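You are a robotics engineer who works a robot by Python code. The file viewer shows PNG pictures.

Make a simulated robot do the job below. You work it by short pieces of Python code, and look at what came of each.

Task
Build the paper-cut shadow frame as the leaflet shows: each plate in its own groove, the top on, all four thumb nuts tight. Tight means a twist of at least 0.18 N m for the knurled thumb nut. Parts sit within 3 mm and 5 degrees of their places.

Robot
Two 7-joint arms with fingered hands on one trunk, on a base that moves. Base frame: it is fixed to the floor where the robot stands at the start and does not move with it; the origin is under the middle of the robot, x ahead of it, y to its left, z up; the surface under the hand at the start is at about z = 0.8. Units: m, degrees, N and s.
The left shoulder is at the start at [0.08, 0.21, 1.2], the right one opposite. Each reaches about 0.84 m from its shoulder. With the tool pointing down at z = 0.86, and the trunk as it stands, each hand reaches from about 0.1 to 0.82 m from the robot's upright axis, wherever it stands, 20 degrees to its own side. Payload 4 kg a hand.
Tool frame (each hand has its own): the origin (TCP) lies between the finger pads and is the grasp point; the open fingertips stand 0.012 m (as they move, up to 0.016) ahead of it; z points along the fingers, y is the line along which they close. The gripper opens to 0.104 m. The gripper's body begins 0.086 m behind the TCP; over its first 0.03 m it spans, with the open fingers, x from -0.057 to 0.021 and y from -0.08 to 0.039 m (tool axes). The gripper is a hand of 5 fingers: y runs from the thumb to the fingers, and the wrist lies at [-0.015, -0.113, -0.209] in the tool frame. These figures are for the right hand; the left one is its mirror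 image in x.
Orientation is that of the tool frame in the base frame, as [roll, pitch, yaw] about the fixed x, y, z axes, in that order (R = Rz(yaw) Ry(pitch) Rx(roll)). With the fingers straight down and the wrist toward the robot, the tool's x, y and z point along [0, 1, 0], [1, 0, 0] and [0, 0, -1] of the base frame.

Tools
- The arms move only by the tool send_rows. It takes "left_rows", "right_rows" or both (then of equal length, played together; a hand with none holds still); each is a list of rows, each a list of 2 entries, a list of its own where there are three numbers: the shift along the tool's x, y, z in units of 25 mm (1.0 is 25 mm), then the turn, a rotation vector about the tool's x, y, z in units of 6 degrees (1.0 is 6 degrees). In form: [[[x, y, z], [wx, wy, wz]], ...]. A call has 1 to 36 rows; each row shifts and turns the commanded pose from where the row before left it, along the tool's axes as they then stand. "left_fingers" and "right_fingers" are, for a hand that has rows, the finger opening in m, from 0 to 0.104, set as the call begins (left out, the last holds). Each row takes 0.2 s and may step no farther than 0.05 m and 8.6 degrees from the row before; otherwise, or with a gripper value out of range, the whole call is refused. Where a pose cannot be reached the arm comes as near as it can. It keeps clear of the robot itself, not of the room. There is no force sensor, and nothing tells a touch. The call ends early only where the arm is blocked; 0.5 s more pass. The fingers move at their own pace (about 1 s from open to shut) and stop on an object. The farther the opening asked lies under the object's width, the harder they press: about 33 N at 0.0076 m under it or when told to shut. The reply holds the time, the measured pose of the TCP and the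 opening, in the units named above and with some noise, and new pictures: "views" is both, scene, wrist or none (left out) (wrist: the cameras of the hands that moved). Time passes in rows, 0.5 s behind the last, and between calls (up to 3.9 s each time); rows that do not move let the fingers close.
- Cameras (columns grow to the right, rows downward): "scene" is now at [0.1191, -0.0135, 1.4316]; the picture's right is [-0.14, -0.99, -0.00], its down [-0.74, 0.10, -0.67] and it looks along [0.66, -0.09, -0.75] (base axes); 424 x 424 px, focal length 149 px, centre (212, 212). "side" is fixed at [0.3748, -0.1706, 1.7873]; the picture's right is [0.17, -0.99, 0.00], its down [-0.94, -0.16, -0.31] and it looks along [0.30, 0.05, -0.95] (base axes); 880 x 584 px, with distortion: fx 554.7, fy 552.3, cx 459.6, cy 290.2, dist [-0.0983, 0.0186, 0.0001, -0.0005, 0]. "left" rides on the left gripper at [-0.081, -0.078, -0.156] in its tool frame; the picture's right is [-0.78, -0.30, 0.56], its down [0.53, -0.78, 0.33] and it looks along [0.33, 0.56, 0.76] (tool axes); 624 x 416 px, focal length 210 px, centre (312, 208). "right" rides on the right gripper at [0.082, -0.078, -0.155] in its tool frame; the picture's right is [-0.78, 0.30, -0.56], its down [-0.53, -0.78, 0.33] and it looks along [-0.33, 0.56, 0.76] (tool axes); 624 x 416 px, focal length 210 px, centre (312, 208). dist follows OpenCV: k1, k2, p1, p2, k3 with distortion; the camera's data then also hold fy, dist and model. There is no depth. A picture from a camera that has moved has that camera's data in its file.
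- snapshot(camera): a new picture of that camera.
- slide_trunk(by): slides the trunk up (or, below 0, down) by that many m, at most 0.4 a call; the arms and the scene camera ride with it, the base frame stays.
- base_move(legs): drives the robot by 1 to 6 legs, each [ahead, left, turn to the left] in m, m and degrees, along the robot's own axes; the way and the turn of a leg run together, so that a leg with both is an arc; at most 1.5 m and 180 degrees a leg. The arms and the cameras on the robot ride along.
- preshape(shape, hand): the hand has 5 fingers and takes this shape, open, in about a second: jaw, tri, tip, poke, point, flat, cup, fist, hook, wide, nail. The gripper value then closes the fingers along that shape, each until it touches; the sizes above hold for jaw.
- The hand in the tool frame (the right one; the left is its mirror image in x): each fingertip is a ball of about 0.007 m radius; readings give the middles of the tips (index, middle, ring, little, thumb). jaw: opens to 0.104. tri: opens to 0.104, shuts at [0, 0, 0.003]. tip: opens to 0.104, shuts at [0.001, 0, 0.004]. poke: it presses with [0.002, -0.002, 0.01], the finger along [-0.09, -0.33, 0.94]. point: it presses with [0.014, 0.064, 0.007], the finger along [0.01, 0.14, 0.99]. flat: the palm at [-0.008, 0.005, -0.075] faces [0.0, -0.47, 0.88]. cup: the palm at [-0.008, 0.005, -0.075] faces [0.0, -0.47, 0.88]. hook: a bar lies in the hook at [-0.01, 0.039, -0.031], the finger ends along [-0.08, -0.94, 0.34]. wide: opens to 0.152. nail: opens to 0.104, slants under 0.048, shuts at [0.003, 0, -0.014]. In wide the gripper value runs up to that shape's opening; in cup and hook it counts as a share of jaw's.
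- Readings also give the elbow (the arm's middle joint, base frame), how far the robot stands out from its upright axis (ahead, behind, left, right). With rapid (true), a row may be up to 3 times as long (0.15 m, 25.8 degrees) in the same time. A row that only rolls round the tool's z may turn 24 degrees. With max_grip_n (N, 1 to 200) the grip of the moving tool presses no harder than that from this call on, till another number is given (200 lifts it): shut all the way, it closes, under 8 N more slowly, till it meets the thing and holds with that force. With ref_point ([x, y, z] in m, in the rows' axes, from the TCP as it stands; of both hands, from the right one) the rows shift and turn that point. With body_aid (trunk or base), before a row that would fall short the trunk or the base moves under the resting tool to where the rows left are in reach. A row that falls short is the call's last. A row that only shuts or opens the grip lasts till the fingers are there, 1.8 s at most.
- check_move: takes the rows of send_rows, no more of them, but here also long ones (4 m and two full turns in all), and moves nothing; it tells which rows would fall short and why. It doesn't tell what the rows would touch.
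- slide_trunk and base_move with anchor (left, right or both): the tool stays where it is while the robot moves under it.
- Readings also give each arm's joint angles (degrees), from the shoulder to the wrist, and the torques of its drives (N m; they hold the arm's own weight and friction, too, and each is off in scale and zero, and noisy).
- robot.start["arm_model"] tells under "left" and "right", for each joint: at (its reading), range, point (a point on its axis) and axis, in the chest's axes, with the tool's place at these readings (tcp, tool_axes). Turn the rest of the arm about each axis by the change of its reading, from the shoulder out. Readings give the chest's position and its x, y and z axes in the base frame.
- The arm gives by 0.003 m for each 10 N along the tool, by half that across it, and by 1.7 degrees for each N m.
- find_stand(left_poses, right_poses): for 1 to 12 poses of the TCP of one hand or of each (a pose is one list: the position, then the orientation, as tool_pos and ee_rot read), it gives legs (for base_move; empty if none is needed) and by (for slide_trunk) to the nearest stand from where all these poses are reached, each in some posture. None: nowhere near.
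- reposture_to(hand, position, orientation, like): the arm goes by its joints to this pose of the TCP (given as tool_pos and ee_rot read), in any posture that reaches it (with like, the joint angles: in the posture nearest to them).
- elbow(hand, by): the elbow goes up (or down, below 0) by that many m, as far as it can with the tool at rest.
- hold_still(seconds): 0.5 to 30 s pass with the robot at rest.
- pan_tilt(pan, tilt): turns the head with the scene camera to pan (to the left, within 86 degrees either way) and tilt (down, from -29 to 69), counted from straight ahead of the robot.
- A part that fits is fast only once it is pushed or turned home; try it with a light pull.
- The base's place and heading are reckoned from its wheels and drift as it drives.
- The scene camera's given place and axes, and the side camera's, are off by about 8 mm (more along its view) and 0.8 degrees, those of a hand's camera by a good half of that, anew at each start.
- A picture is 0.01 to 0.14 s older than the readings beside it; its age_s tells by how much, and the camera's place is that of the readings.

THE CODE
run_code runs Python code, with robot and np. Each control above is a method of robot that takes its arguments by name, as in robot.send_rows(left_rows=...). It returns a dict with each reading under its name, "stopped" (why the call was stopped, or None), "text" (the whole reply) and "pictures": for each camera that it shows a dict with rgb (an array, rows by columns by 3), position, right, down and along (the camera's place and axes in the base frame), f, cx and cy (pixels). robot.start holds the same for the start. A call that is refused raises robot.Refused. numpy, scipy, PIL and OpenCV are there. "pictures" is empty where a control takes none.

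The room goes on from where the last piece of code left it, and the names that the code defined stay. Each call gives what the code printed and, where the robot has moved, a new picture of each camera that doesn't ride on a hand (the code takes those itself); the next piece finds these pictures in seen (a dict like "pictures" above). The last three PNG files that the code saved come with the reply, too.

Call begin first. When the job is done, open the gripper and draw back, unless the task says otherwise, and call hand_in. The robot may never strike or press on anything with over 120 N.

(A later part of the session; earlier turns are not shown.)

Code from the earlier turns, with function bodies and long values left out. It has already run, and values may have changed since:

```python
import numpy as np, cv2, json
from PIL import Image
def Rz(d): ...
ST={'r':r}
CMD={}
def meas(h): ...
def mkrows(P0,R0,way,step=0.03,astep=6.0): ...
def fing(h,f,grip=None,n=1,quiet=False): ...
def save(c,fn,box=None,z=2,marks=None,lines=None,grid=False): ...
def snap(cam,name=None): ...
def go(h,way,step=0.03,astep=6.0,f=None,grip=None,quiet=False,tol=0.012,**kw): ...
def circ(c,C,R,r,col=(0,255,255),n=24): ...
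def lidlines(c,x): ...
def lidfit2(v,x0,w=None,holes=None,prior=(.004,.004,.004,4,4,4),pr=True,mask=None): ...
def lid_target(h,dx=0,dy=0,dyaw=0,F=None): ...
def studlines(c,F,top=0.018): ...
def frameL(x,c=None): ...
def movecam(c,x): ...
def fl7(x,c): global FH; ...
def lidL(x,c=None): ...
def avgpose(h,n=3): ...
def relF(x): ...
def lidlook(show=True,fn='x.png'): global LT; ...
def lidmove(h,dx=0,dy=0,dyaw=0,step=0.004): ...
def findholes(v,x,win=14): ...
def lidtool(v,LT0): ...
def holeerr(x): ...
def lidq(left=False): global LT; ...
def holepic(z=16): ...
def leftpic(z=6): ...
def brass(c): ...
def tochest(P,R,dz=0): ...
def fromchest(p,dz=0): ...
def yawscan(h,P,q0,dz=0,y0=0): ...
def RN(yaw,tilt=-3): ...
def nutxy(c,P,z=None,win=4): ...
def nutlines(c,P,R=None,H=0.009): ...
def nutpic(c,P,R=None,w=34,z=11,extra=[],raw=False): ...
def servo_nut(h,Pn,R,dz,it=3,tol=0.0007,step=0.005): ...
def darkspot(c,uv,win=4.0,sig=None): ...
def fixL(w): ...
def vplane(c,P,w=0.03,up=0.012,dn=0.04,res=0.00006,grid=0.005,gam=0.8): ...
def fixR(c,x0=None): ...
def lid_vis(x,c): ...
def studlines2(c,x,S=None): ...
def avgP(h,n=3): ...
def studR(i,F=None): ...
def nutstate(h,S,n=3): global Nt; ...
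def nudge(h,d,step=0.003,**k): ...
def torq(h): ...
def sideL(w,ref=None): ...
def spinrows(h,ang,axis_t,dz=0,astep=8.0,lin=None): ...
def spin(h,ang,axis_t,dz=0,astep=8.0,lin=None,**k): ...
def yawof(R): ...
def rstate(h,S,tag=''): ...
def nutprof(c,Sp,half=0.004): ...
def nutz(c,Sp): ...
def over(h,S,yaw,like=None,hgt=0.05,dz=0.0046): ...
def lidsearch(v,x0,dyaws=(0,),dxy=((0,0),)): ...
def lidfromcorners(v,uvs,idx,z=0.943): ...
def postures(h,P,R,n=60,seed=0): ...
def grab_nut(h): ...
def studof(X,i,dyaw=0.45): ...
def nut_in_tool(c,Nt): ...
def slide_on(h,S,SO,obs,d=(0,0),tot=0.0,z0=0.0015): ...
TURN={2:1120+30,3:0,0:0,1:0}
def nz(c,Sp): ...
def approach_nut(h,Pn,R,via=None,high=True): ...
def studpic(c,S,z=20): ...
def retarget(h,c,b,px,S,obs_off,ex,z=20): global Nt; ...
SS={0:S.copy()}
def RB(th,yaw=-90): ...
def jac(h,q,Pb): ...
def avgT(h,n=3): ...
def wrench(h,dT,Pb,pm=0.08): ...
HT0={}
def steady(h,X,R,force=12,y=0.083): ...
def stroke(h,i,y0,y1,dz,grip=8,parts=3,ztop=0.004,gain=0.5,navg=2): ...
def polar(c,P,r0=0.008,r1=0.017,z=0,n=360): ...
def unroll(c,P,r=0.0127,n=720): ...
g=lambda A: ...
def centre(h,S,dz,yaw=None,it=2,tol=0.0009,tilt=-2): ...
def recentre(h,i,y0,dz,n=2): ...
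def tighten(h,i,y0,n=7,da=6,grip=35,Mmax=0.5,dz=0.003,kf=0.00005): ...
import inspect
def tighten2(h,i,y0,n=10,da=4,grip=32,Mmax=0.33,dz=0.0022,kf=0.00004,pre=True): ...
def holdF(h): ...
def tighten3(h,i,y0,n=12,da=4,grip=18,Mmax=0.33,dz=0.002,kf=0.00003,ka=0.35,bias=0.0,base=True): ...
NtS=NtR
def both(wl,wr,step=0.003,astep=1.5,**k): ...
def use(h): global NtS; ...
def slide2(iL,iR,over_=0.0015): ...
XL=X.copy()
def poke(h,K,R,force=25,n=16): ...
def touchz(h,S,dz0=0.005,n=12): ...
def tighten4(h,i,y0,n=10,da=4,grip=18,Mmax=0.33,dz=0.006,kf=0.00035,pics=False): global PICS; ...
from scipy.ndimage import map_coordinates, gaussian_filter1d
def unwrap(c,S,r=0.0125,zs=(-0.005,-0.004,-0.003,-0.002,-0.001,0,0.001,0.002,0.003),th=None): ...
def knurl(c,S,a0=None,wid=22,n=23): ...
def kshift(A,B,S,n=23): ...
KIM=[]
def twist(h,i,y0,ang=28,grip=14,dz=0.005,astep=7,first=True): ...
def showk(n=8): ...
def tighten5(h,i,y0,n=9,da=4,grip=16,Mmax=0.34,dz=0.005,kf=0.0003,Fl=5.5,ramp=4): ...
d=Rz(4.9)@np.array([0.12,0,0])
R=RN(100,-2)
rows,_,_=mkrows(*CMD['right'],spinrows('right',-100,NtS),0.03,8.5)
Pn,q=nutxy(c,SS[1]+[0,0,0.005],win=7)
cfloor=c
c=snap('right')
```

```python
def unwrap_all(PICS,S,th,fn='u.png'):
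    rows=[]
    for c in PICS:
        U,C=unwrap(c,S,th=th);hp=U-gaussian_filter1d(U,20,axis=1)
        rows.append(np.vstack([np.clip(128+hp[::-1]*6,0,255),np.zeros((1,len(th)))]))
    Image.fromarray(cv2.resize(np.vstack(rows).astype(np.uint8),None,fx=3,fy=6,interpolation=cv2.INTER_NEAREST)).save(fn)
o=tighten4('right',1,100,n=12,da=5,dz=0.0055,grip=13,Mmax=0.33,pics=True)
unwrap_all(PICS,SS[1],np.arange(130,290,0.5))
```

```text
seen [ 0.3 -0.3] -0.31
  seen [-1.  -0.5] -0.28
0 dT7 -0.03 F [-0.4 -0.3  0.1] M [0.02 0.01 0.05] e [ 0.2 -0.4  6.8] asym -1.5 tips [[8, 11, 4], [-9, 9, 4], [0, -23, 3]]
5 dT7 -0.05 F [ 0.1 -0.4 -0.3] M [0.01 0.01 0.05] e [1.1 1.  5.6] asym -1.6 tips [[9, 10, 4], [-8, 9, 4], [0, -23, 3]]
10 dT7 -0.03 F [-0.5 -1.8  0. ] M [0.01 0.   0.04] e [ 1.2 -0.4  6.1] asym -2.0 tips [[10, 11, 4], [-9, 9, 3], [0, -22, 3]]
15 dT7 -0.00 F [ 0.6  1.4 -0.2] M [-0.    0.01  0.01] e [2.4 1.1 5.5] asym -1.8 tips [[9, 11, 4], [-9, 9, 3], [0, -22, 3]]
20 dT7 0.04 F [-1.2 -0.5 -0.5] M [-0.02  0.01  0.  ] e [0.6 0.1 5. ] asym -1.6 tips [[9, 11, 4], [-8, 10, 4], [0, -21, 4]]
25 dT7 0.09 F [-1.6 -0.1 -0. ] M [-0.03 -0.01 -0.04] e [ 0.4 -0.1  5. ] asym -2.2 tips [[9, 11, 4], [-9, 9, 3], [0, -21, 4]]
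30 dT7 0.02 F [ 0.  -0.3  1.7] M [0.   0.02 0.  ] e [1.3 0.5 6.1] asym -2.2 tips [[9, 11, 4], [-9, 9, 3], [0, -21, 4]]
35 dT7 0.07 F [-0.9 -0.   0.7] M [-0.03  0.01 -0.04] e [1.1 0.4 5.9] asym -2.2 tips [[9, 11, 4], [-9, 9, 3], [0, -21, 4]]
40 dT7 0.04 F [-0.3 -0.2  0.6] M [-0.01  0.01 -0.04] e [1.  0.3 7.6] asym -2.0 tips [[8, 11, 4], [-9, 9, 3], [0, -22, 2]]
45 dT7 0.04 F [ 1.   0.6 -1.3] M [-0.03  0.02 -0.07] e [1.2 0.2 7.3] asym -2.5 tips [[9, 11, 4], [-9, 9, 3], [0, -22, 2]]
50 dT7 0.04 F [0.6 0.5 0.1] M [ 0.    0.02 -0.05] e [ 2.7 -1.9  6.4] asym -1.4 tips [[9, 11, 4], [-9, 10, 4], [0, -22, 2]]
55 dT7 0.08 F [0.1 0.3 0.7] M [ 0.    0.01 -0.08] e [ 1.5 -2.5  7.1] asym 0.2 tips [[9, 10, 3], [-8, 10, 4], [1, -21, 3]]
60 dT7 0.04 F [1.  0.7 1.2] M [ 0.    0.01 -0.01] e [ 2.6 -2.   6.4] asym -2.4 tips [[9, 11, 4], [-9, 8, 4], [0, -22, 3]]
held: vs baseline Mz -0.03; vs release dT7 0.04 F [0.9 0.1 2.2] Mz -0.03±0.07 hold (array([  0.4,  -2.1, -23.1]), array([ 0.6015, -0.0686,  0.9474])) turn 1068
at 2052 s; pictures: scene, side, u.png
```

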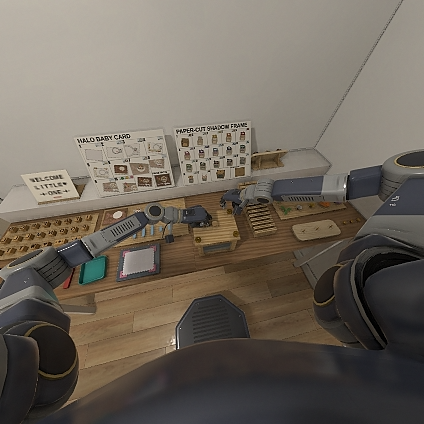

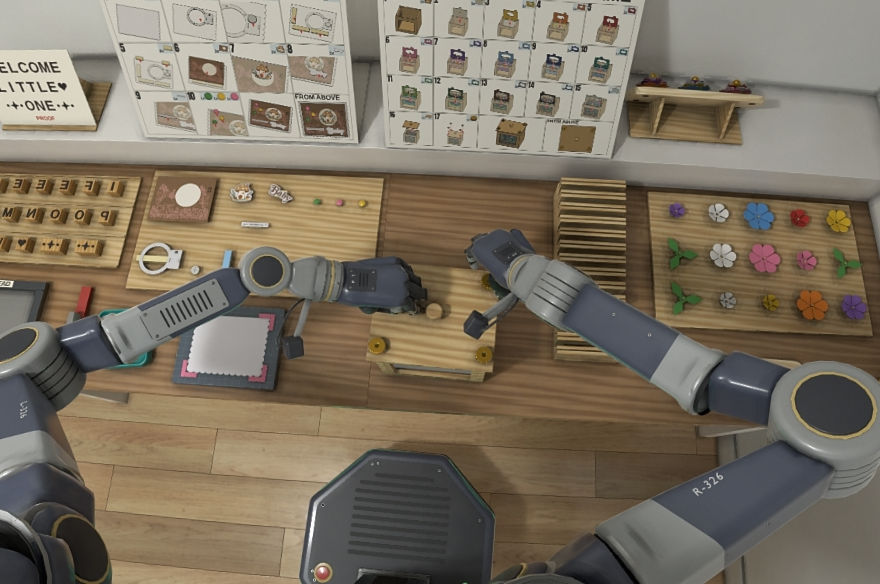

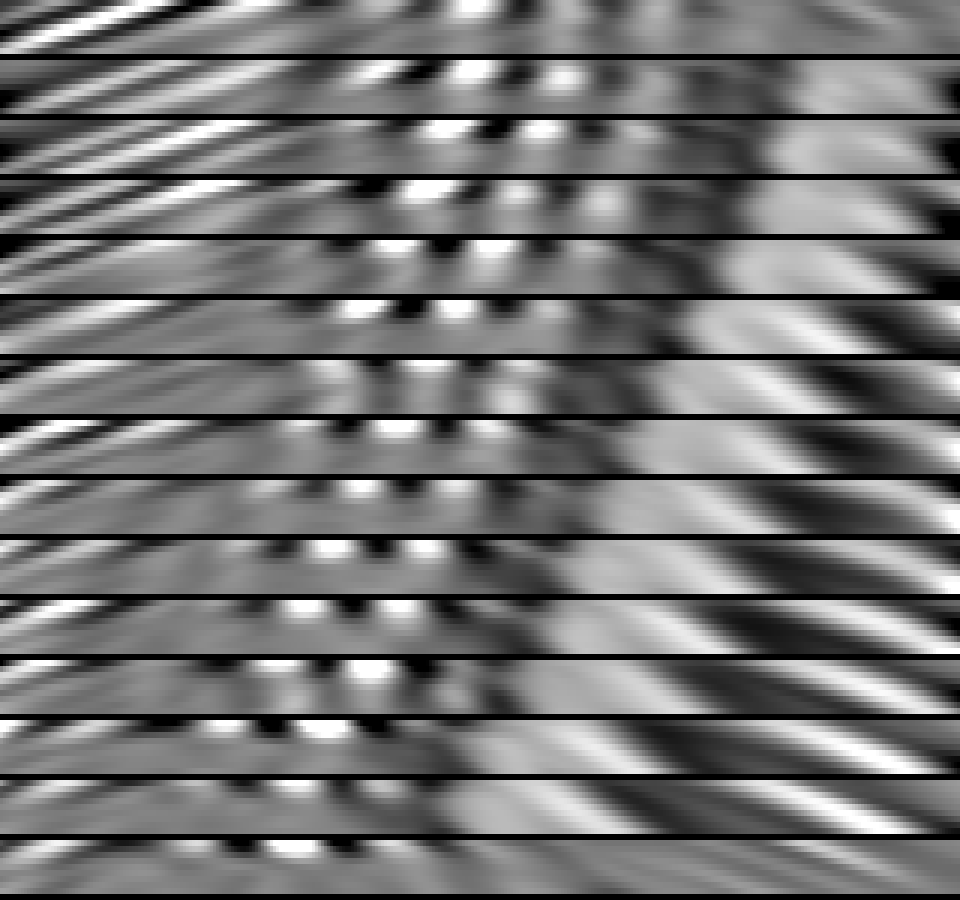

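```python
for rep in range(3):
    o=tighten4('right',1,100,n=12,da=5,dz=0.0052,grip=13,Mmax=0.33,pics=True)
    if min(o[0])<-0.14: break
unwrap_all(PICS,SS[1],np.arange(130,290,0.5))
```

```text
seen [-0.1  0.7] -0.38
  seen [ 0.3 -0.4] -0.34
0 dT7 0.01 F [0.  1.3 1.8] M [-0.01  0.02  0.03] e [-1.  -2.7  4.9] asym 2.9 tips [[10, 10, 4], [-9, 13, 4], [0, -20, 3]]
5 dT7 0.01 F [0.  1.9 1. ] M [0.01 0.02 0.02] e [-1.2 -3.   4.9] asym 0.8 tips [[11, 11, 4], [-9, 12, 4], [0, -20, 4]]
10 dT7 0.08 F [-0.9 -0.1 -0.3] M [-0.03 -0.02 -0.07] e [-0.5 -2.3  4.6] asym 0.2 tips [[9, 11, 3], [-9, 12, 4], [0, -20, 3]]
15 dT7 -0.07 F [ 1.  -2.3 -0.1] M [-0.02  0.   -0.  ] e [-0.6 -2.7  4.9] asym 1.5 tips [[9, 12, 4], [-9, 13, 4], [0, -20, 3]]
20 dT7 -0.00 F [ 1.3 -0.7 -0.4] M [-0.02 -0.01 -0.08] e [-0.8 -2.2  4.9] asym 2.7 tips [[10, 11, 4], [-9, 13, 4], [-1, -19, 4]]
25 dT7 0.00 F [1.4 1.3 0.2] M [-0.03 -0.03 -0.04] e [-0.9 -1.7  4.9] asym 1.7 tips [[10, 11, 4], [-10, 12, 4], [-1, -20, 3]]
30 dT7 -0.01 F [ 0.8 -0.1  0.3] M [-0.02 -0.02 -0.03] e [-1.  -1.7  4.8] asym 1.7 tips [[10, 11, 4], [-10, 12, 4], [-1, -20, 3]]
35 dT7 0.07 F [-1.1 -0.3 -0.6] M [-0.01 -0.04 -0.08] e [-1.5 -1.8  4.6] asym 2.2 tips [[10, 11, 4], [-9, 13, 4], [-1, -19, 4]]
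40 dT7 0.06 F [-0.1  0.4 -0.7] M [-0.02 -0.04 -0.08] e [-1.1 -1.7  4.6] asym 2.2 tips [[10, 11, 4], [-9, 13, 4], [0, -19, 3]]
45 dT7 0.02 F [ 1.5 -0.2  0.3] M [-0.01 -0.02 -0.09] e [-1.5 -2.1  4.2] asym 2.2 tips [[10, 11, 4], [-9, 13, 4], [0, -19, 3]]
50 dT7 -0.03 F [ 0.4 -1.6 -1.6] M [ 0.01  0.01 -0.07] e [-2.  -2.3  4.2] asym 2.2 tips [[10, 11, 4], [-9, 13, 4], [0, -19, 4]]
55 dT7 -0.01 F [ 1.2  0.7 -3.7] M [ 0.04  0.   -0.03] e [-1.7 -2.1  4.9] asym 1.5 tips [[9, 11, 4], [-9, 13, 4], [0, -19, 4]]
60 dT7 0.05 F [-0.3  0.8  1.4] M [ 0.03 -0.    0.02] e [-1.3  0.   4.5] asym 1.4 tips [[9, 10, 4], [-9, 12, 4], [-1, -20, 3]]
held: vs baseline Mz -0.02; vs release dT7 0.07 F [0.5 1.3 1. ] Mz -0.01±0.07 hold (array([  0.2,  -1.7, -23. ]), array([ 0.6016, -0.0686,  0.9473])) turn 1128
  seen [0.8 0.4] -0.35
  seen [-1.3 -1.6] -0.37
0 dT7 -0.04 F [ 0.9 -0.5  3.1] M [-0.04  0.03  0.08] e [-1.5  0.8  6.3] asym 2.3 tips [[9, 8, 6], [-8, 10, 4], [-1, -24, 3]]
5 dT7 0.07 F [-0.9  0.5  3.3] M [-0.02 -0.01  0.01] e [-1.3  2.4  5.7] asym 3.8 tips [[10, 7, 3], [-8, 11, 4], [-1, -24, 2]]
10 dT7 0.05 F [-1.3 -0.1  0.1] M [-0.    0.03  0.03] e [-2.   2.8  5.2] asym 2.3 tips [[8, 7, 4], [-9, 9, 4], [-1, -23, 4]]
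15 dT7 -0.00 F [-0.  -0.2 -0.3] M [0.01 0.04 0.03] e [-2.3  1.4  5.2] asym 2.3 tips [[8, 7, 4], [-9, 9, 4], [-1, -23, 4]]
20 dT7 0.06 F [-0.  -0.4  1.9] M [ 0.    0.   -0.05] e [-0.4  1.9  4.8] asym 2.3 tips [[8, 7, 4], [-9, 9, 4], [-1, -23, 4]]
25 dT7 0.07 F [-1.1 -0.  -0.5] M [ 0.01  0.03 -0.02] e [-0.3  2.1  4.8] asym 2.4 tips [[10, 7, 5], [-7, 10, 4], [0, -23, 3]]
30 dT7 0.10 F [-0.6 -0.2  1.5] M [-0.01 -0.03 -0.11] e [0.4 2.6 6.6] asym 2.4 tips [[10, 7, 5], [-7, 10, 4], [0, -23, 3]]
35 dT7 0.00 F [ 2.  -0.4 -0.3] M [-0.02  0.01 -0.1 ] e [-0.7  2.2  6.1] asym 2.4 tips [[10, 7, 5], [-7, 10, 4], [0, -23, 3]]
40 dT7 0.10 F [-1.9 -0.4 -0.2] M [ 0.01  0.01 -0.07] e [-1.2  2.4  6.1] asym 2.4 tips [[10, 7, 5], [-7, 10, 4], [-1, -23, 3]]
45 dT7 0.13 F [-1.8 -0.1 -0.6] M [ 0.02  0.01 -0.12] e [-0.7  0.9  5.4] asym 2.0 tips [[10, 7, 5], [-10, 9, 4], [-1, -23, 3]]
50 dT7 0.09 F [ 1.6  1.1 -4.3] M [ 0.01 -0.01 -0.17] e [-0.6  1.2  4.1] asym 2.0 tips [[10, 7, 5], [-10, 9, 4], [-1, -23, 3]]
55 dT7 0.10 F [ 0.4  0.  -1.9] M [ 0.03 -0.   -0.15] e [-0.9  1.8  4.4] asym 2.9 tips [[7, 6, 5], [-10, 9, 4], [-1, -23, 3]]
60 dT7 0.12 F [-0.6 -0.3  0.8] M [-0.03 -0.02 -0.16] e [-0.7  1.5  4.6] asym 2.0 tips [[10, 7, 4], [-10, 9, 4], [-1, -23, 3]]
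held: vs baseline Mz -0.11; vs release dT7 0.13 F [-0.   0.5 -0.5] Mz -0.15±0.07 hold (array([  0.3,  -0.9, -22.7]), array([ 0.6019, -0.0689,  0.9467])) turn 1188
at 2143 s; pictures: scene, side, u.png
```

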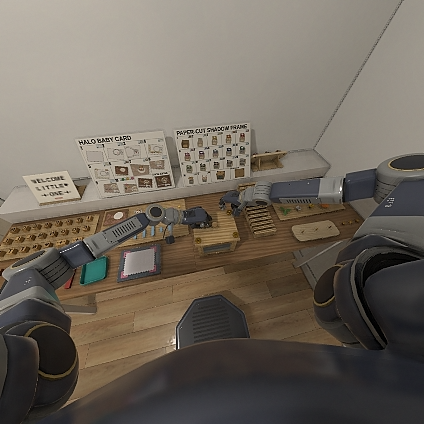

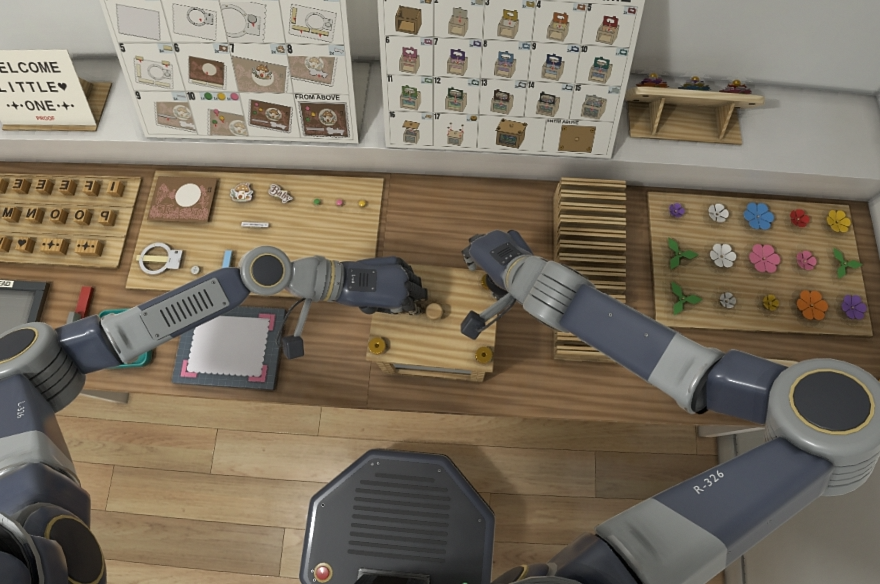

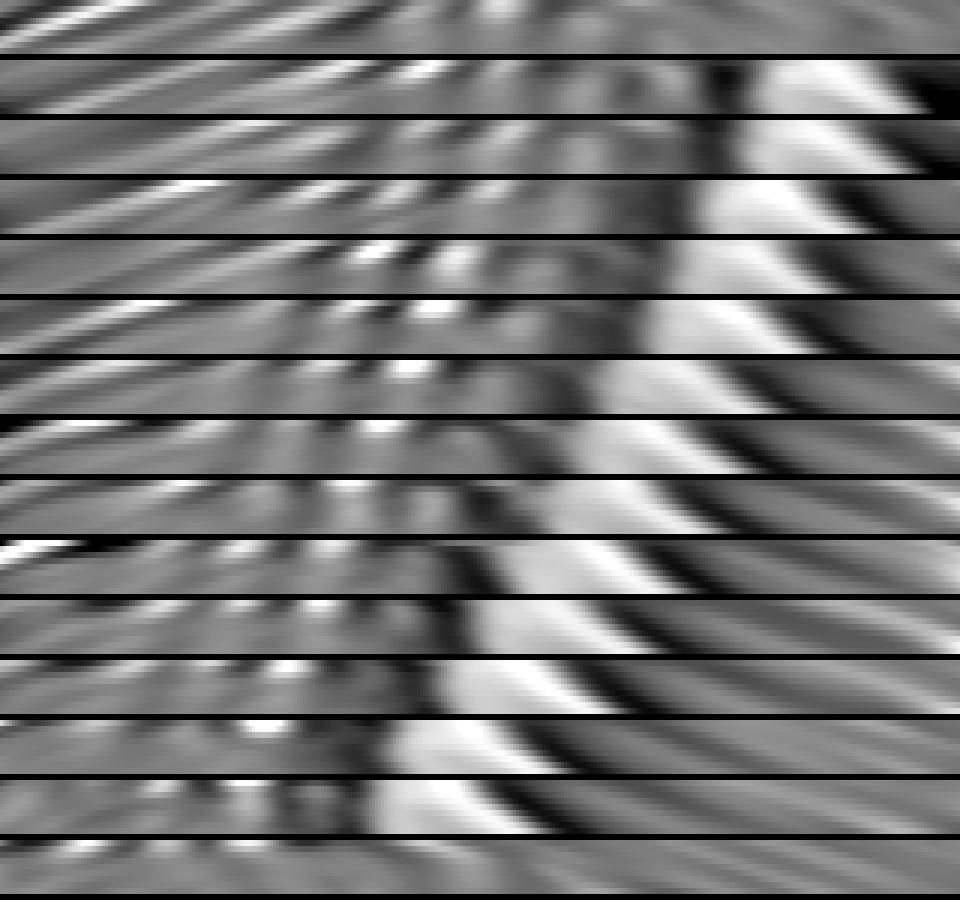

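```python
o=tighten4('right',1,100,n=12,da=5,dz=0.0052,grip=14,Mmax=0.34,pics=True)
unwrap_all(PICS,SS[1],np.arange(130,290,0.5))
```

```text
seen [-0.2  0.3] -0.32
  seen [ 0.1 -0.2] -0.35
0 dT7 -0.06 F [ 1.1 -0.5  0.3] M [ 0.01 -0.01  0.01] e [-1.2  1.3  5.4] asym 0.1 tips [[10, 11, 4], [-9, 11, 3], [0, -22, 4]]
5 dT7 -0.07 F [1.8 0.5 1.3] M [ 0.01 -0.02 -0.  ] e [-0.1 -0.4  4.5] asym 2.1 tips [[9, 9, 4], [-9, 11, 4], [-2, -23, 3]]
10 dT7 0.02 F [ 0.6 -0.3  0.5] M [ 0.01 -0.02 -0.07] e [-0.  -1.   4.3] asym 1.0 tips [[10, 10, 4], [-9, 10, 3], [-2, -21, 3]]
15 dT7 0.22 F [-1.7 -0.2  0.4] M [-0.04 -0.03 -0.2 ] e [-0.6 -0.8  4.3] asym 2.7 tips [[9, 8, 5], [-9, 10, 3], [-2, -21, 3]]
20 dT7 0.19 F [-0.6  1.6  1.1] M [-0.01 -0.02 -0.18] e [-0.5 -0.4  4.4] asym 3.3 tips [[9, 8, 5], [-9, 11, 4], [0, -23, 3]]
25 dT7 0.08 F [ 2.3 -1.   0.7] M [-0.03 -0.   -0.23] e [-0.4 -0.5  5.9] asym 2.5 tips [[9, 9, 4], [-9, 11, 4], [0, -20, 2]]
30 dT7 0.31 F [-2.   1.7  2.8] M [-0.03 -0.02 -0.24] e [-1.9  0.1  4.9] asym 2.6 tips [[9, 8, 4], [-9, 11, 3], [0, -22, 2]]
35 dT7 0.11 F [ 1.1 -0.9 -0.1] M [-0.01 -0.01 -0.23] e [-1.1  0.6  5.1] asym 2.6 tips [[9, 8, 4], [-9, 11, 3], [-1, -22, 3]]
40 dT7 0.17 F [ 0.6 -0.9 -2.4] M [-0.01 -0.02 -0.3 ] e [-1.3  0.7  4.8] asym 3.9 tips [[9, 8, 4], [-9, 12, 4], [-1, -22, 3]]
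45 dT7 -0.12 F [ 2.1 -2.7 -2. ] M [ 0.   -0.04 -0.06] e [-2.7  3.4  4.5] asym 7.7 tips [[8, 4, 3], [-9, 12, 5], [4, -19, 2]]
slipping
held: vs baseline Mz 0.01; vs release dT7 -0.25 F [ 2.8 -2.8 -1.7] Mz 0.09±0.07 hold (array([ -0.,  -1., -23.]), array([ 0.6015, -0.0691,  0.9468])) turn 1233
at 2188 s; pictures: scene, side, u.png
```

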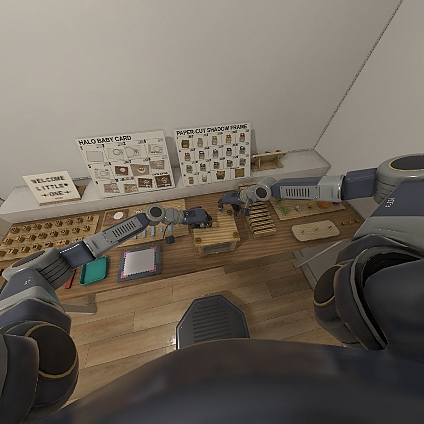

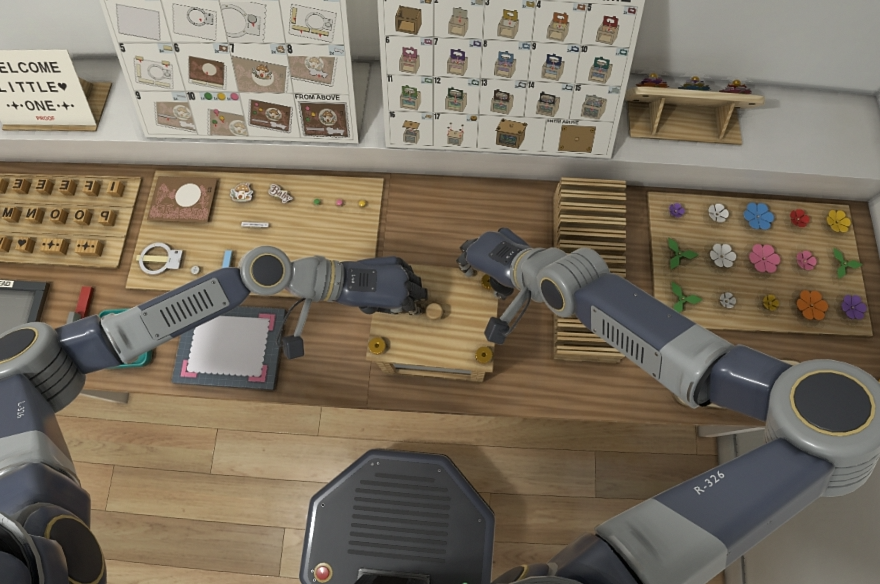

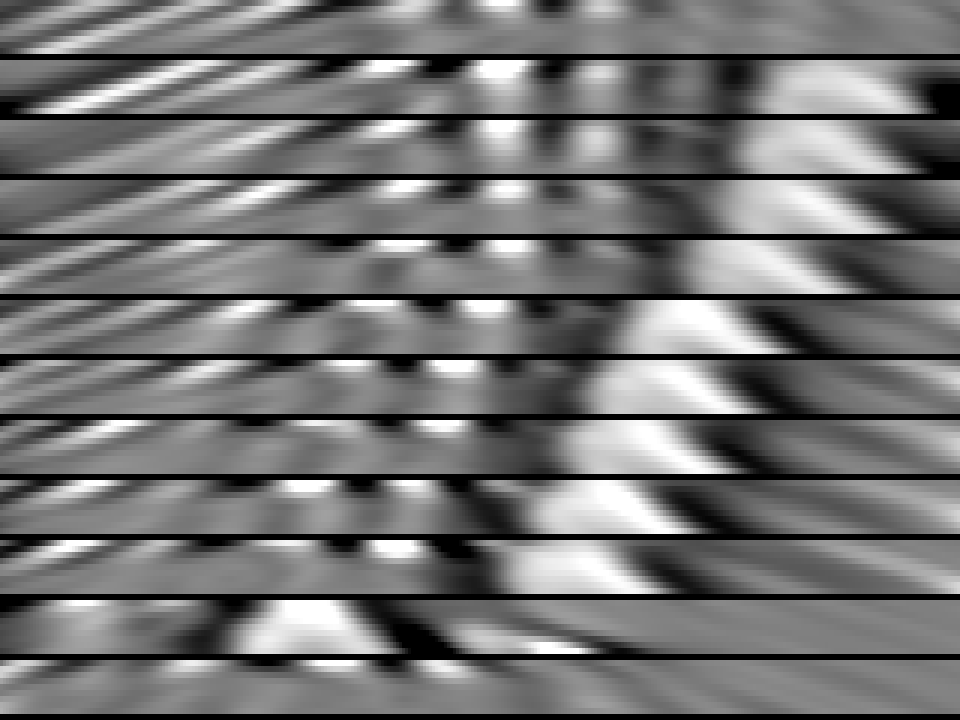

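```python
def tighten6(h,i,y0,n=12,da=4,grip=16,Mmax=0.36,dz=0.005,kf=0.00012,ka=0.3,Fl=2.0,bias=0.0,x0=0.0,m=1):
    S=SS[i];o='left' if h=='right' else 'right';global PICS;PICS=[]
    a=y0-yawof(CMD[h][1]);P,R=meas(h);nudge(h,S+[0,0,dz+0.001]-R@NtS-P)
    if abs(a)>1: spin(h,a,NtS,astep=8)
    recentre(h,i,y0,dz+0.0005,2)
    spin(h,3,NtS);spin(h,-3,NtS)
    Tb=[avgT(h,3)[0]]
    for k in range(2): spin(h,-n*da/2,NtS,astep=4);Tb.append(avgT(h,3)[0])
    spin(h,n*da+3,NtS,astep=8);spin(h,-3,NtS);centre(h,S,dz,yaw=y0,it=2);Tb=np.array(Tb)
    if x0: nudge(h,CMD[h][1][:,0]*x0)
    pf=np.polyfit([0,n/2,n],Tb,2);bl=lambda k:pf[0]*k*k+pf[1]*k+pf[2]
    A=snap(h);C0=CMD[h];PICS.append(A)
    fing(h,0.0,grip=grip,n=2,quiet=True);out=[];over_=0;lin=np.zeros(3)
    for k in range(n+1):
        if k: spin(h,-da,NtS,astep=4,lin=lin)
        dT=(torq(h) if m==1 else avgT(h,m)[0])-bl(k);w,sd=wrench(h,dT,S)
        F=w[:3];P,R=meas(h);t=np.array(ST['r'][h+'_fingertips'])[[0,1,4]]*1000;out.append(w[5]);asym=t[1,1]-t[0,1];sx=np.sign(t[1,0]-t[0,0])
        PICS.append(snap(h))
        lin=-np.clip(F-R[:,0]*Fl,-5,5)*kf*np.array([1,1,0.4])+R[:,0]*sx*np.clip(ka*(asym-bias),-1.2,1.2)/1000
        print(k*da,'dT7 %.2f'%dT[6],'Ftool',(R.T@F).round(1),'M',w[3:].round(2),'e',((P+R@NtS-S)*1000).round(1),'asym %.1f'%asym,'tips',t.round(0).astype(int).tolist())
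        if k and -w[5]>Mmax: over_+=1
        if over_>=3 or -w[5]>Mmax+0.1: print('torque reached');break
        if t[2,1]>-13.5 or abs(asym)>5.5: print('slipping');break
    Tg=avgT(h,2)[0];w1,sd=wrench(h,Tg-bl(k),S)
    fing(h,0.042,n=1,quiet=True);To=avgT(h,4)[0];w,sd=wrench(h,Tg-To,S);TURN[i]+=k*da
    nudge(h,(C0[0]+C0[1]@NtS)-(CMD[h][0]+CMD[h][1]@NtS));spin(h,k*da+3,NtS,astep=8);spin(h,-3,NtS);B=snap(h);PICS.append(B);d,aa,ab,im=kshift(A,B,S);KIM.append(im)
    print('held: vs baseline Mz %.2f; vs release dT7 %.2f'%(w1[5],(Tg-To)[6]),'F',w[:3].round(1),'Mz %.2f±%.2f'%(w[5],sd[5]),'hold',holdF(o)[0] if o in HT0 else None,'| knurl moved %.1f (amp %.1f %.1f)'%(d,aa,ab));return out,w[5]
o=tighten6('right',1,100,n=13,grip=16,bias=-0.5,dz=0.0048)
unwrap_all(PICS,SS[1],np.arange(130,290,0.5))
```

```text
seen [0.2 0.1] -0.29
  seen [-0.7  0.2] -0.31
0 dT7 -0.06 Ftool [-0.4 -0.6  0.3] M [0.03 0.03 0.06] e [-0.6  1.6  4.5] asym 0.0 tips [[9, 8, 5], [-9, 8, 4], [0, -24, 3]]
4 dT7 -0.02 Ftool [ 0.4 -0.7  0.3] M [0.04 0.02 0.03] e [-1.   1.7  4.4] asym 1.4 tips [[10, 7, 5], [-9, 9, 3], [-2, -24, 3]]
8 dT7 -0.08 Ftool [-1.5 -0.7 -0. ] M [0.06 0.02 0.01] e [-0.7  2.   4.6] asym 1.6 tips [[9, 7, 5], [-8, 9, 4], [-2, -24, 3]]
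12 dT7 0.03 Ftool [-1.6 -0.4 -0.1] M [-0.01  0.   -0.12] e [-1.1  1.8  4.6] asym 1.3 tips [[10, 7, 5], [-8, 9, 4], [-1, -23, 3]]
16 dT7 0.03 Ftool [-2.4 -0.1  0.5] M [-0.02 -0.01 -0.18] e [-1.1  2.   4.4] asym 2.7 tips [[10, 6, 5], [-8, 9, 4], [-1, -23, 3]]
20 dT7 -0.00 Ftool [-3.6  0.6 -1.5] M [-0.01 -0.03 -0.2 ] e [-1.3  1.9  4.5] asym 1.6 tips [[9, 7, 4], [-10, 9, 3], [-1, -23, 3]]
24 dT7 0.06 Ftool [-3.   0.4 -0.3] M [-0.02 -0.02 -0.25] e [-1.5  2.   4.3] asym 1.0 tips [[9, 7, 4], [-10, 8, 3], [-1, -23, 3]]
28 dT7 0.01 Ftool [-2.9 -0.6 -0.3] M [ 0.01 -0.02 -0.19] e [-0.3  2.   4.6] asym 2.6 tips [[9, 7, 4], [-8, 10, 4], [-1, -23, 3]]
32 dT7 0.02 Ftool [-3.  -0.4  1.5] M [-0.02 -0.04 -0.23] e [-0.3  1.9  4.5] asym 2.8 tips [[9, 7, 6], [-8, 10, 4], [-1, -23, 3]]
36 dT7 0.04 Ftool [-4.  -0.3 -0.1] M [-0.02 -0.06 -0.31] e [-0.6  2.   4.5] asym 2.7 tips [[9, 6, 3], [-10, 9, 4], [-1, -22, 1]]
40 dT7 0.05 Ftool [-4.3  0.7  0.1] M [ 0.01 -0.07 -0.32] e [0.5 0.4 4.3] asym 2.0 tips [[9, 6, 5], [-10, 8, 2], [-1, -23, 2]]
44 dT7 0.06 Ftool [-2.5 -0.7  1.4] M [-0.02  0.   -0.23] e [0.3 0.2 4. ] asym 3.2 tips [[9, 6, 5], [-9, 10, 4], [-1, -23, 2]]
48 dT7 0.03 Ftool [-4.6  0.6  0.3] M [-0.02  0.03 -0.26] e [0.5 0.3 3.8] asym -0.3 tips [[9, 9, 6], [-9, 8, 4], [-1, -22, 3]]
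52 dT7 0.14 Ftool [-1.2 -0.1  0.5] M [-0.02 -0.03 -0.22] e [ 1.9 -0.1  4.9] asym 2.1 tips [[11, 6, 4], [-8, 9, 4], [0, -23, 2]]
held: vs baseline Mz -0.23; vs release dT7 0.11 F [ 0.9 -1.  -1. ] Mz -0.21±0.08 hold [  0.2  -1.6 -23.1] | knurl moved -6.8 (amp 2.2 3.1)
at 2221 s; pictures: scene, side, u.png
```

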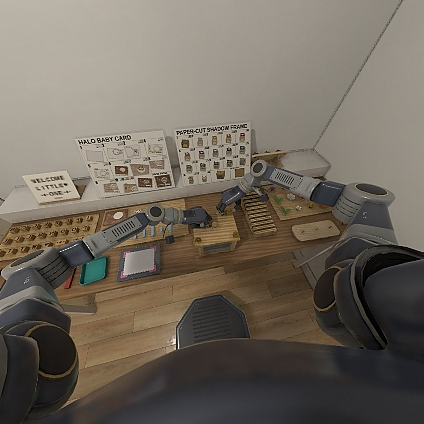

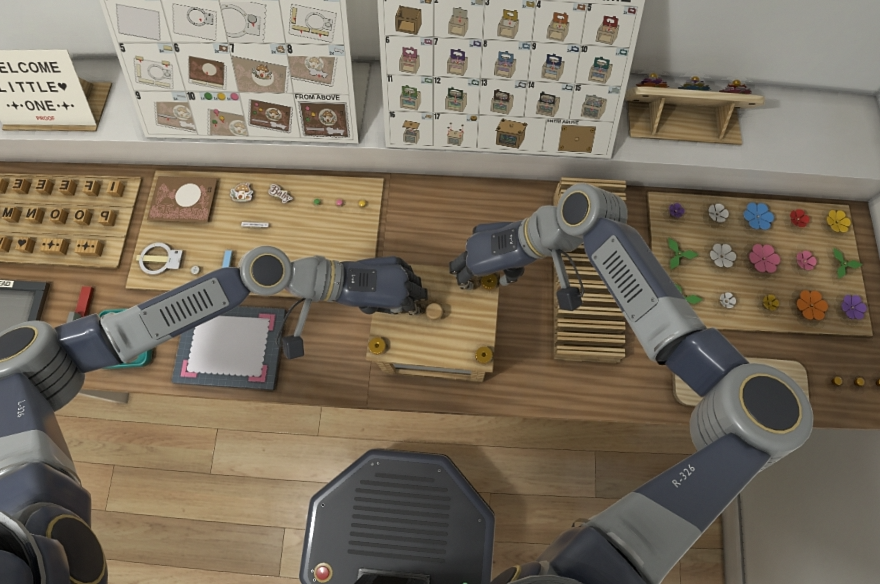

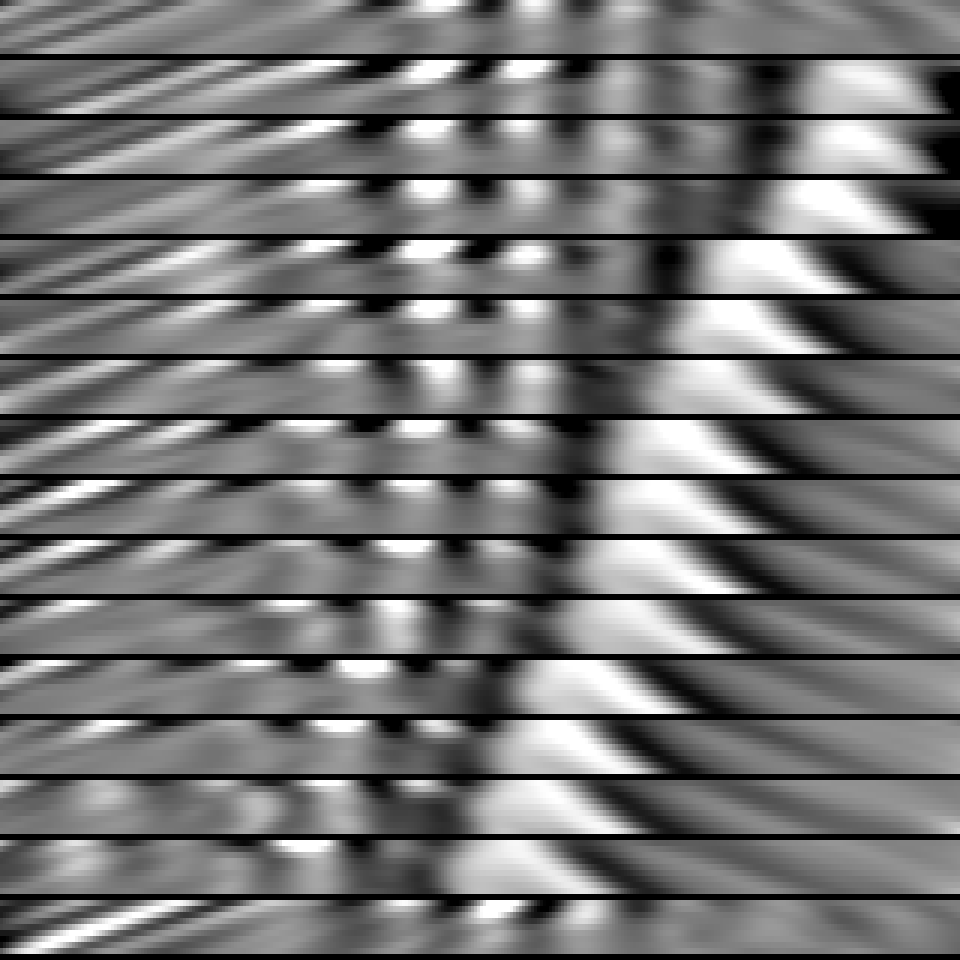

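```python
o=tighten6('right',1,100,n=13,grip=17,bias=0.0,dz=0.0048,Fl=0.0)
unwrap_all(PICS,SS[1],np.arange(130,290,0.5))
```

```text
seen [0.1 0. ] -0.35
  seen [-0.9 -1.8] -0.31
0 dT7 0.10 Ftool [ 1.3  1.4 -2.6] M [-0.03 -0.05 -0.05] e [-2.   0.6  4.4] asym 1.4 tips [[8, 9, 4], [-8, 11, 4], [-1, -22, 3]]
4 dT7 0.01 Ftool [-1.1  2.7 -2.2] M [0.01 0.01 0.  ] e [-2.2  0.5  4.4] asym -0.1 tips [[9, 11, 3], [-8, 11, 4], [-1, -22, 3]]
8 dT7 0.08 Ftool [-1.4  2.2 -1.8] M [ 0.01 -0.03 -0.16] e [-2.6  0.6  4.3] asym 2.8 tips [[9, 8, 4], [-9, 11, 4], [-2, -22, 3]]
12 dT7 0.09 Ftool [-2.   3.2 -0.4] M [ 0.02 -0.06 -0.23] e [-0.1  1.8  4.1] asym -0.6 tips [[9, 10, 4], [-9, 10, 4], [-2, -22, 3]]
16 dT7 0.27 Ftool [ 0.7  2.4 -2. ] M [-0.04 -0.04 -0.28] e [-0.4  0.9  4.2] asym -0.6 tips [[9, 10, 4], [-9, 10, 4], [-2, -22, 3]]
20 dT7 0.31 Ftool [ 2.1 -0.1 -1.8] M [-0.02 -0.03 -0.29] e [-0.4  0.6  4.2] asym -0.6 tips [[9, 10, 4], [-9, 10, 4], [-3, -21, 3]]
24 dT7 0.38 Ftool [ 2.6  0.  -2.5] M [-0.02 -0.05 -0.35] e [0.2 0.8 4.8] asym -0.6 tips [[9, 10, 4], [-9, 10, 4], [-2, -21, 2]]
28 dT7 0.29 Ftool [ 2.8  0.3 -0.2] M [ 0.02  0.02 -0.22] e [0.4 0.3 4.5] asym 1.1 tips [[8, 10, 4], [-9, 11, 4], [-2, -21, 2]]
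32 dT7 0.13 Ftool [0.1 1.9 0.6] M [-0.01 -0.04 -0.16] e [ 1.5 -0.8  3.6] asym 0.2 tips [[9, 10, 3], [-9, 10, 4], [1, -22, 4]]
36 dT7 0.08 Ftool [-2.1 -0.8  0.4] M [-0.02 -0.04 -0.25] e [-0.6  0.4  4.1] asym 2.9 tips [[9, 8, 3], [-9, 11, 4], [7, -19, 3]]
40 dT7 -0.07 Ftool [-4.9  0.9  0.7] M [-0.03 -0.03 -0.16] e [-1.1  1.   4.2] asym 2.9 tips [[9, 8, 3], [-9, 11, 4], [3, -21, 3]]
44 dT7 -0.09 Ftool [-5.9  0.7 -1.3] M [-0.03 -0.04 -0.16] e [-0.9  0.8  4.4] asym 4.2 tips [[9, 8, 3], [-8, 13, 5], [3, -20, 3]]
48 dT7 -0.15 Ftool [-6.8  1.1  0.7] M [-0.04  0.   -0.14] e [-1.1  1.1  4.3] asym 3.9 tips [[9, 9, 2], [-8, 13, 5], [2, -20, 3]]
52 dT7 -0.23 Ftool [-7.8  2.2  0.3] M [ 0.01  0.03 -0.11] e [-1.7  0.9  3.8] asym 3.1 tips [[9, 9, 2], [-10, 12, 4], [1, -21, 3]]
held: vs baseline Mz -0.12; vs release dT7 -0.20 F [ 6.9 -2.7 -0.2] Mz -0.07±0.08 hold [ -0.5  -1.9 -23.2] | knurl moved 6.0 (amp 1.9 2.4)
at 2254 s; pictures: scene, side, u.png
```

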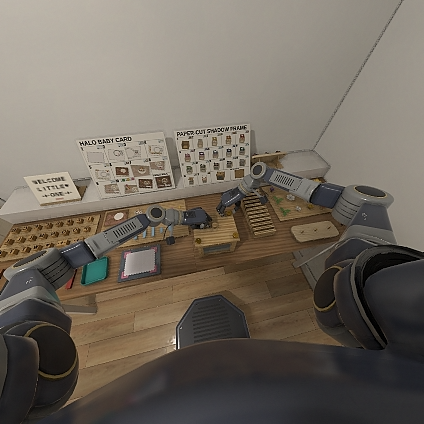

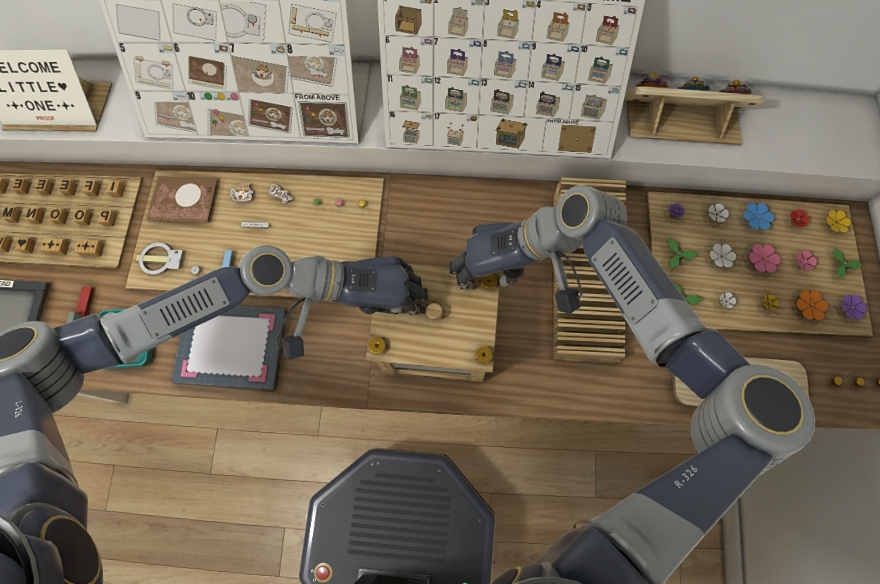

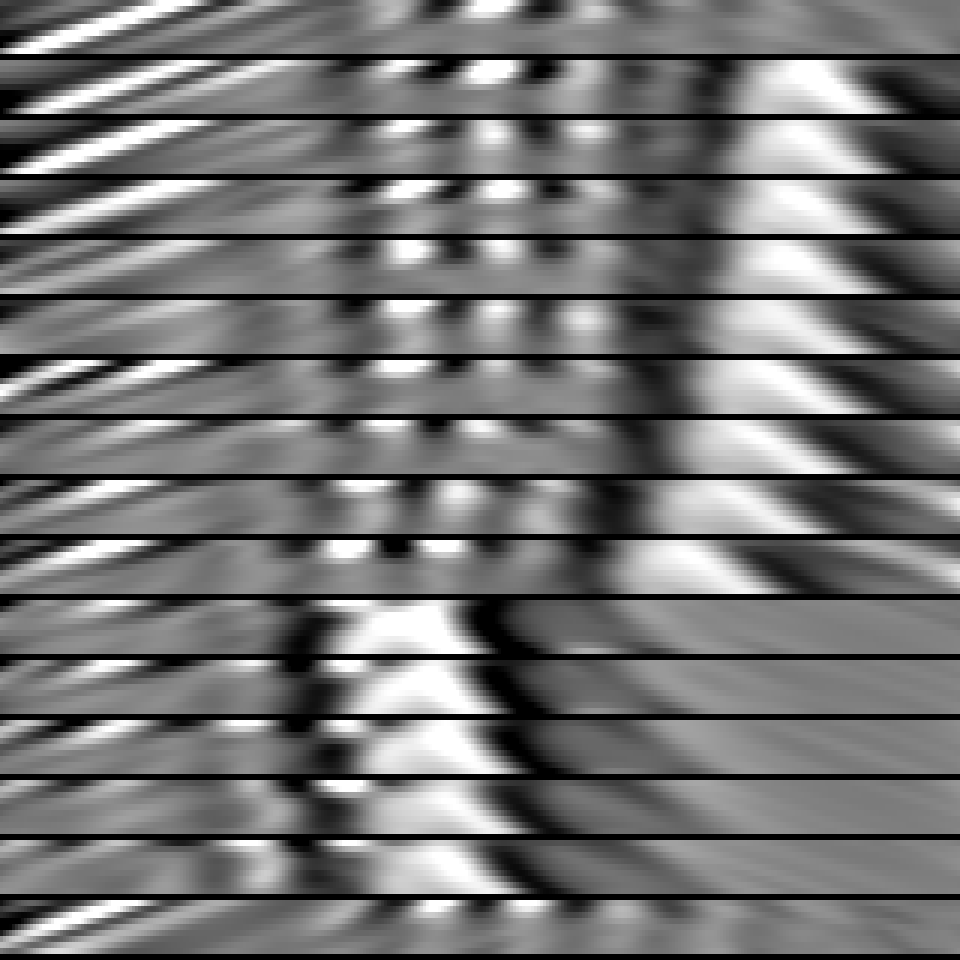

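```python
src=inspect.getsource(tighten6).replace("if t[2,1]>-13.5 or abs(asym)>5.5:","if t[2,1]>-13.5 or abs(asym)>5.5 or t[2,0]>3.0:")
exec(src)
nudge('right',[0,0,0.008],0.004);nudge('right',[0,0,0.04],0.015)
R=RN(100,-2)
go('right',[(SS[3]+[0,0,0.045]-R@NtS,R)],step=0.025)
over('right',SS[3],105,dz=0.006)
o=tighten6('right',3,108,n=11,grip=17,bias=0.0,dz=0.0046,Fl=0.0)
unwrap_all(PICS,SS[3],np.arange(130,290,0.5))
```

```text
right t=2257.1 P=[ 0.5542 -0.1734  0.9981] e=[177.8, 0.4, -170.4] err(mm)=[5.  6.3 0.6] [ 0.3 -0.4 -0.4] w=0.0422 q=[61.2, 80.8, -106.1, 99.5, 115.6, -56.3, -70.1] chest z=1.3157
  seen [1.  0.2] -0.46
  seen [-0.4  0.4] -0.45
0 dT7 0.04 Ftool [ 0.3 -0.6 -1.4] M [-0.03 -0.01 -0.02] e [0.5 0.8 4.2] asym -1.6 tips [[8, 10, 4], [-9, 8, 3], [-1, -22, 3]]
4 dT7 0.11 Ftool [ 2.4 -0.1  0.8] M [-0.01 -0.01 -0.04] e [0.4 1.  4.1] asym -1.5 tips [[9, 9, 4], [-9, 7, 4], [-2, -23, 4]]
8 dT7 0.24 Ftool [3.4 0.7 2.6] M [-0.02 -0.03 -0.17] e [0.1 1.1 4. ] asym 1.0 tips [[9, 7, 4], [-10, 8, 4], [-3, -23, 2]]
12 dT7 0.28 Ftool [2.5 1.7 1. ] M [-0.02 -0.05 -0.25] e [-1.9  1.3  4.4] asym -2.6 tips [[10, 10, 4], [-11, 7, 3], [-3, -23, 2]]
16 dT7 0.24 Ftool [2.2 1.4 2.4] M [-0.01 -0.02 -0.21] e [0.5 0.6 5. ] asym -1.6 tips [[9, 9, 4], [-10, 8, 4], [-2, -22, 3]]
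20 dT7 0.26 Ftool [2.5 0.1 0.8] M [-0.01 -0.06 -0.25] e [-1.9  0.5  4.4] asym -0.5 tips [[10, 8, 4], [-10, 8, 4], [1, -22, 4]]
24 dT7 0.18 Ftool [0.1 0.  1.2] M [-0.01 -0.02 -0.24] e [-2.3  0.2  4.5] asym 1.7 tips [[10, 8, 4], [-10, 10, 3], [0, -22, 4]]
28 dT7 0.15 Ftool [-2.7  1.7  2.9] M [-0.04  0.02 -0.3 ] e [-2.5  0.3  4.3] asym 1.7 tips [[10, 8, 4], [-10, 10, 3], [-1, -22, 2]]
32 dT7 -0.07 Ftool [-4.8  1.3  1.7] M [ 0.01  0.06 -0.12] e [-2.7  0.3  4.5] asym 1.7 tips [[10, 8, 4], [-10, 10, 3], [-2, -22, 2]]
36 dT7 0.12 Ftool [-3.1 -0.1  0.8] M [-0.03 -0.04 -0.33] e [-2.7  0.4  4.5] asym 1.7 tips [[10, 8, 4], [-10, 10, 3], [-2, -22, 2]]
40 dT7 0.15 Ftool [-3.8  1.4  3.4] M [-0.01 -0.01 -0.41] e [-2.9  0.7  4.3] asym 1.5 tips [[10, 8, 4], [-11, 10, 4], [-3, -22, 2]]
44 dT7 0.12 Ftool [-3.7  1.8  3.4] M [ 0.   -0.03 -0.36] e [-1.3  0.   4.4] asym 1.3 tips [[10, 8, 4], [-11, 10, 4], [-1, -22, 3]]
held: vs baseline Mz -0.32; vs release dT7 0.10 F [ 3.3 -0.7 -1.4] Mz -0.30±0.07 hold [ -0.2  -2.2 -23.2] | knurl moved 2.9 (amp 2.5 3.6)
at 2291 s; pictures: scene, side, u.png
```

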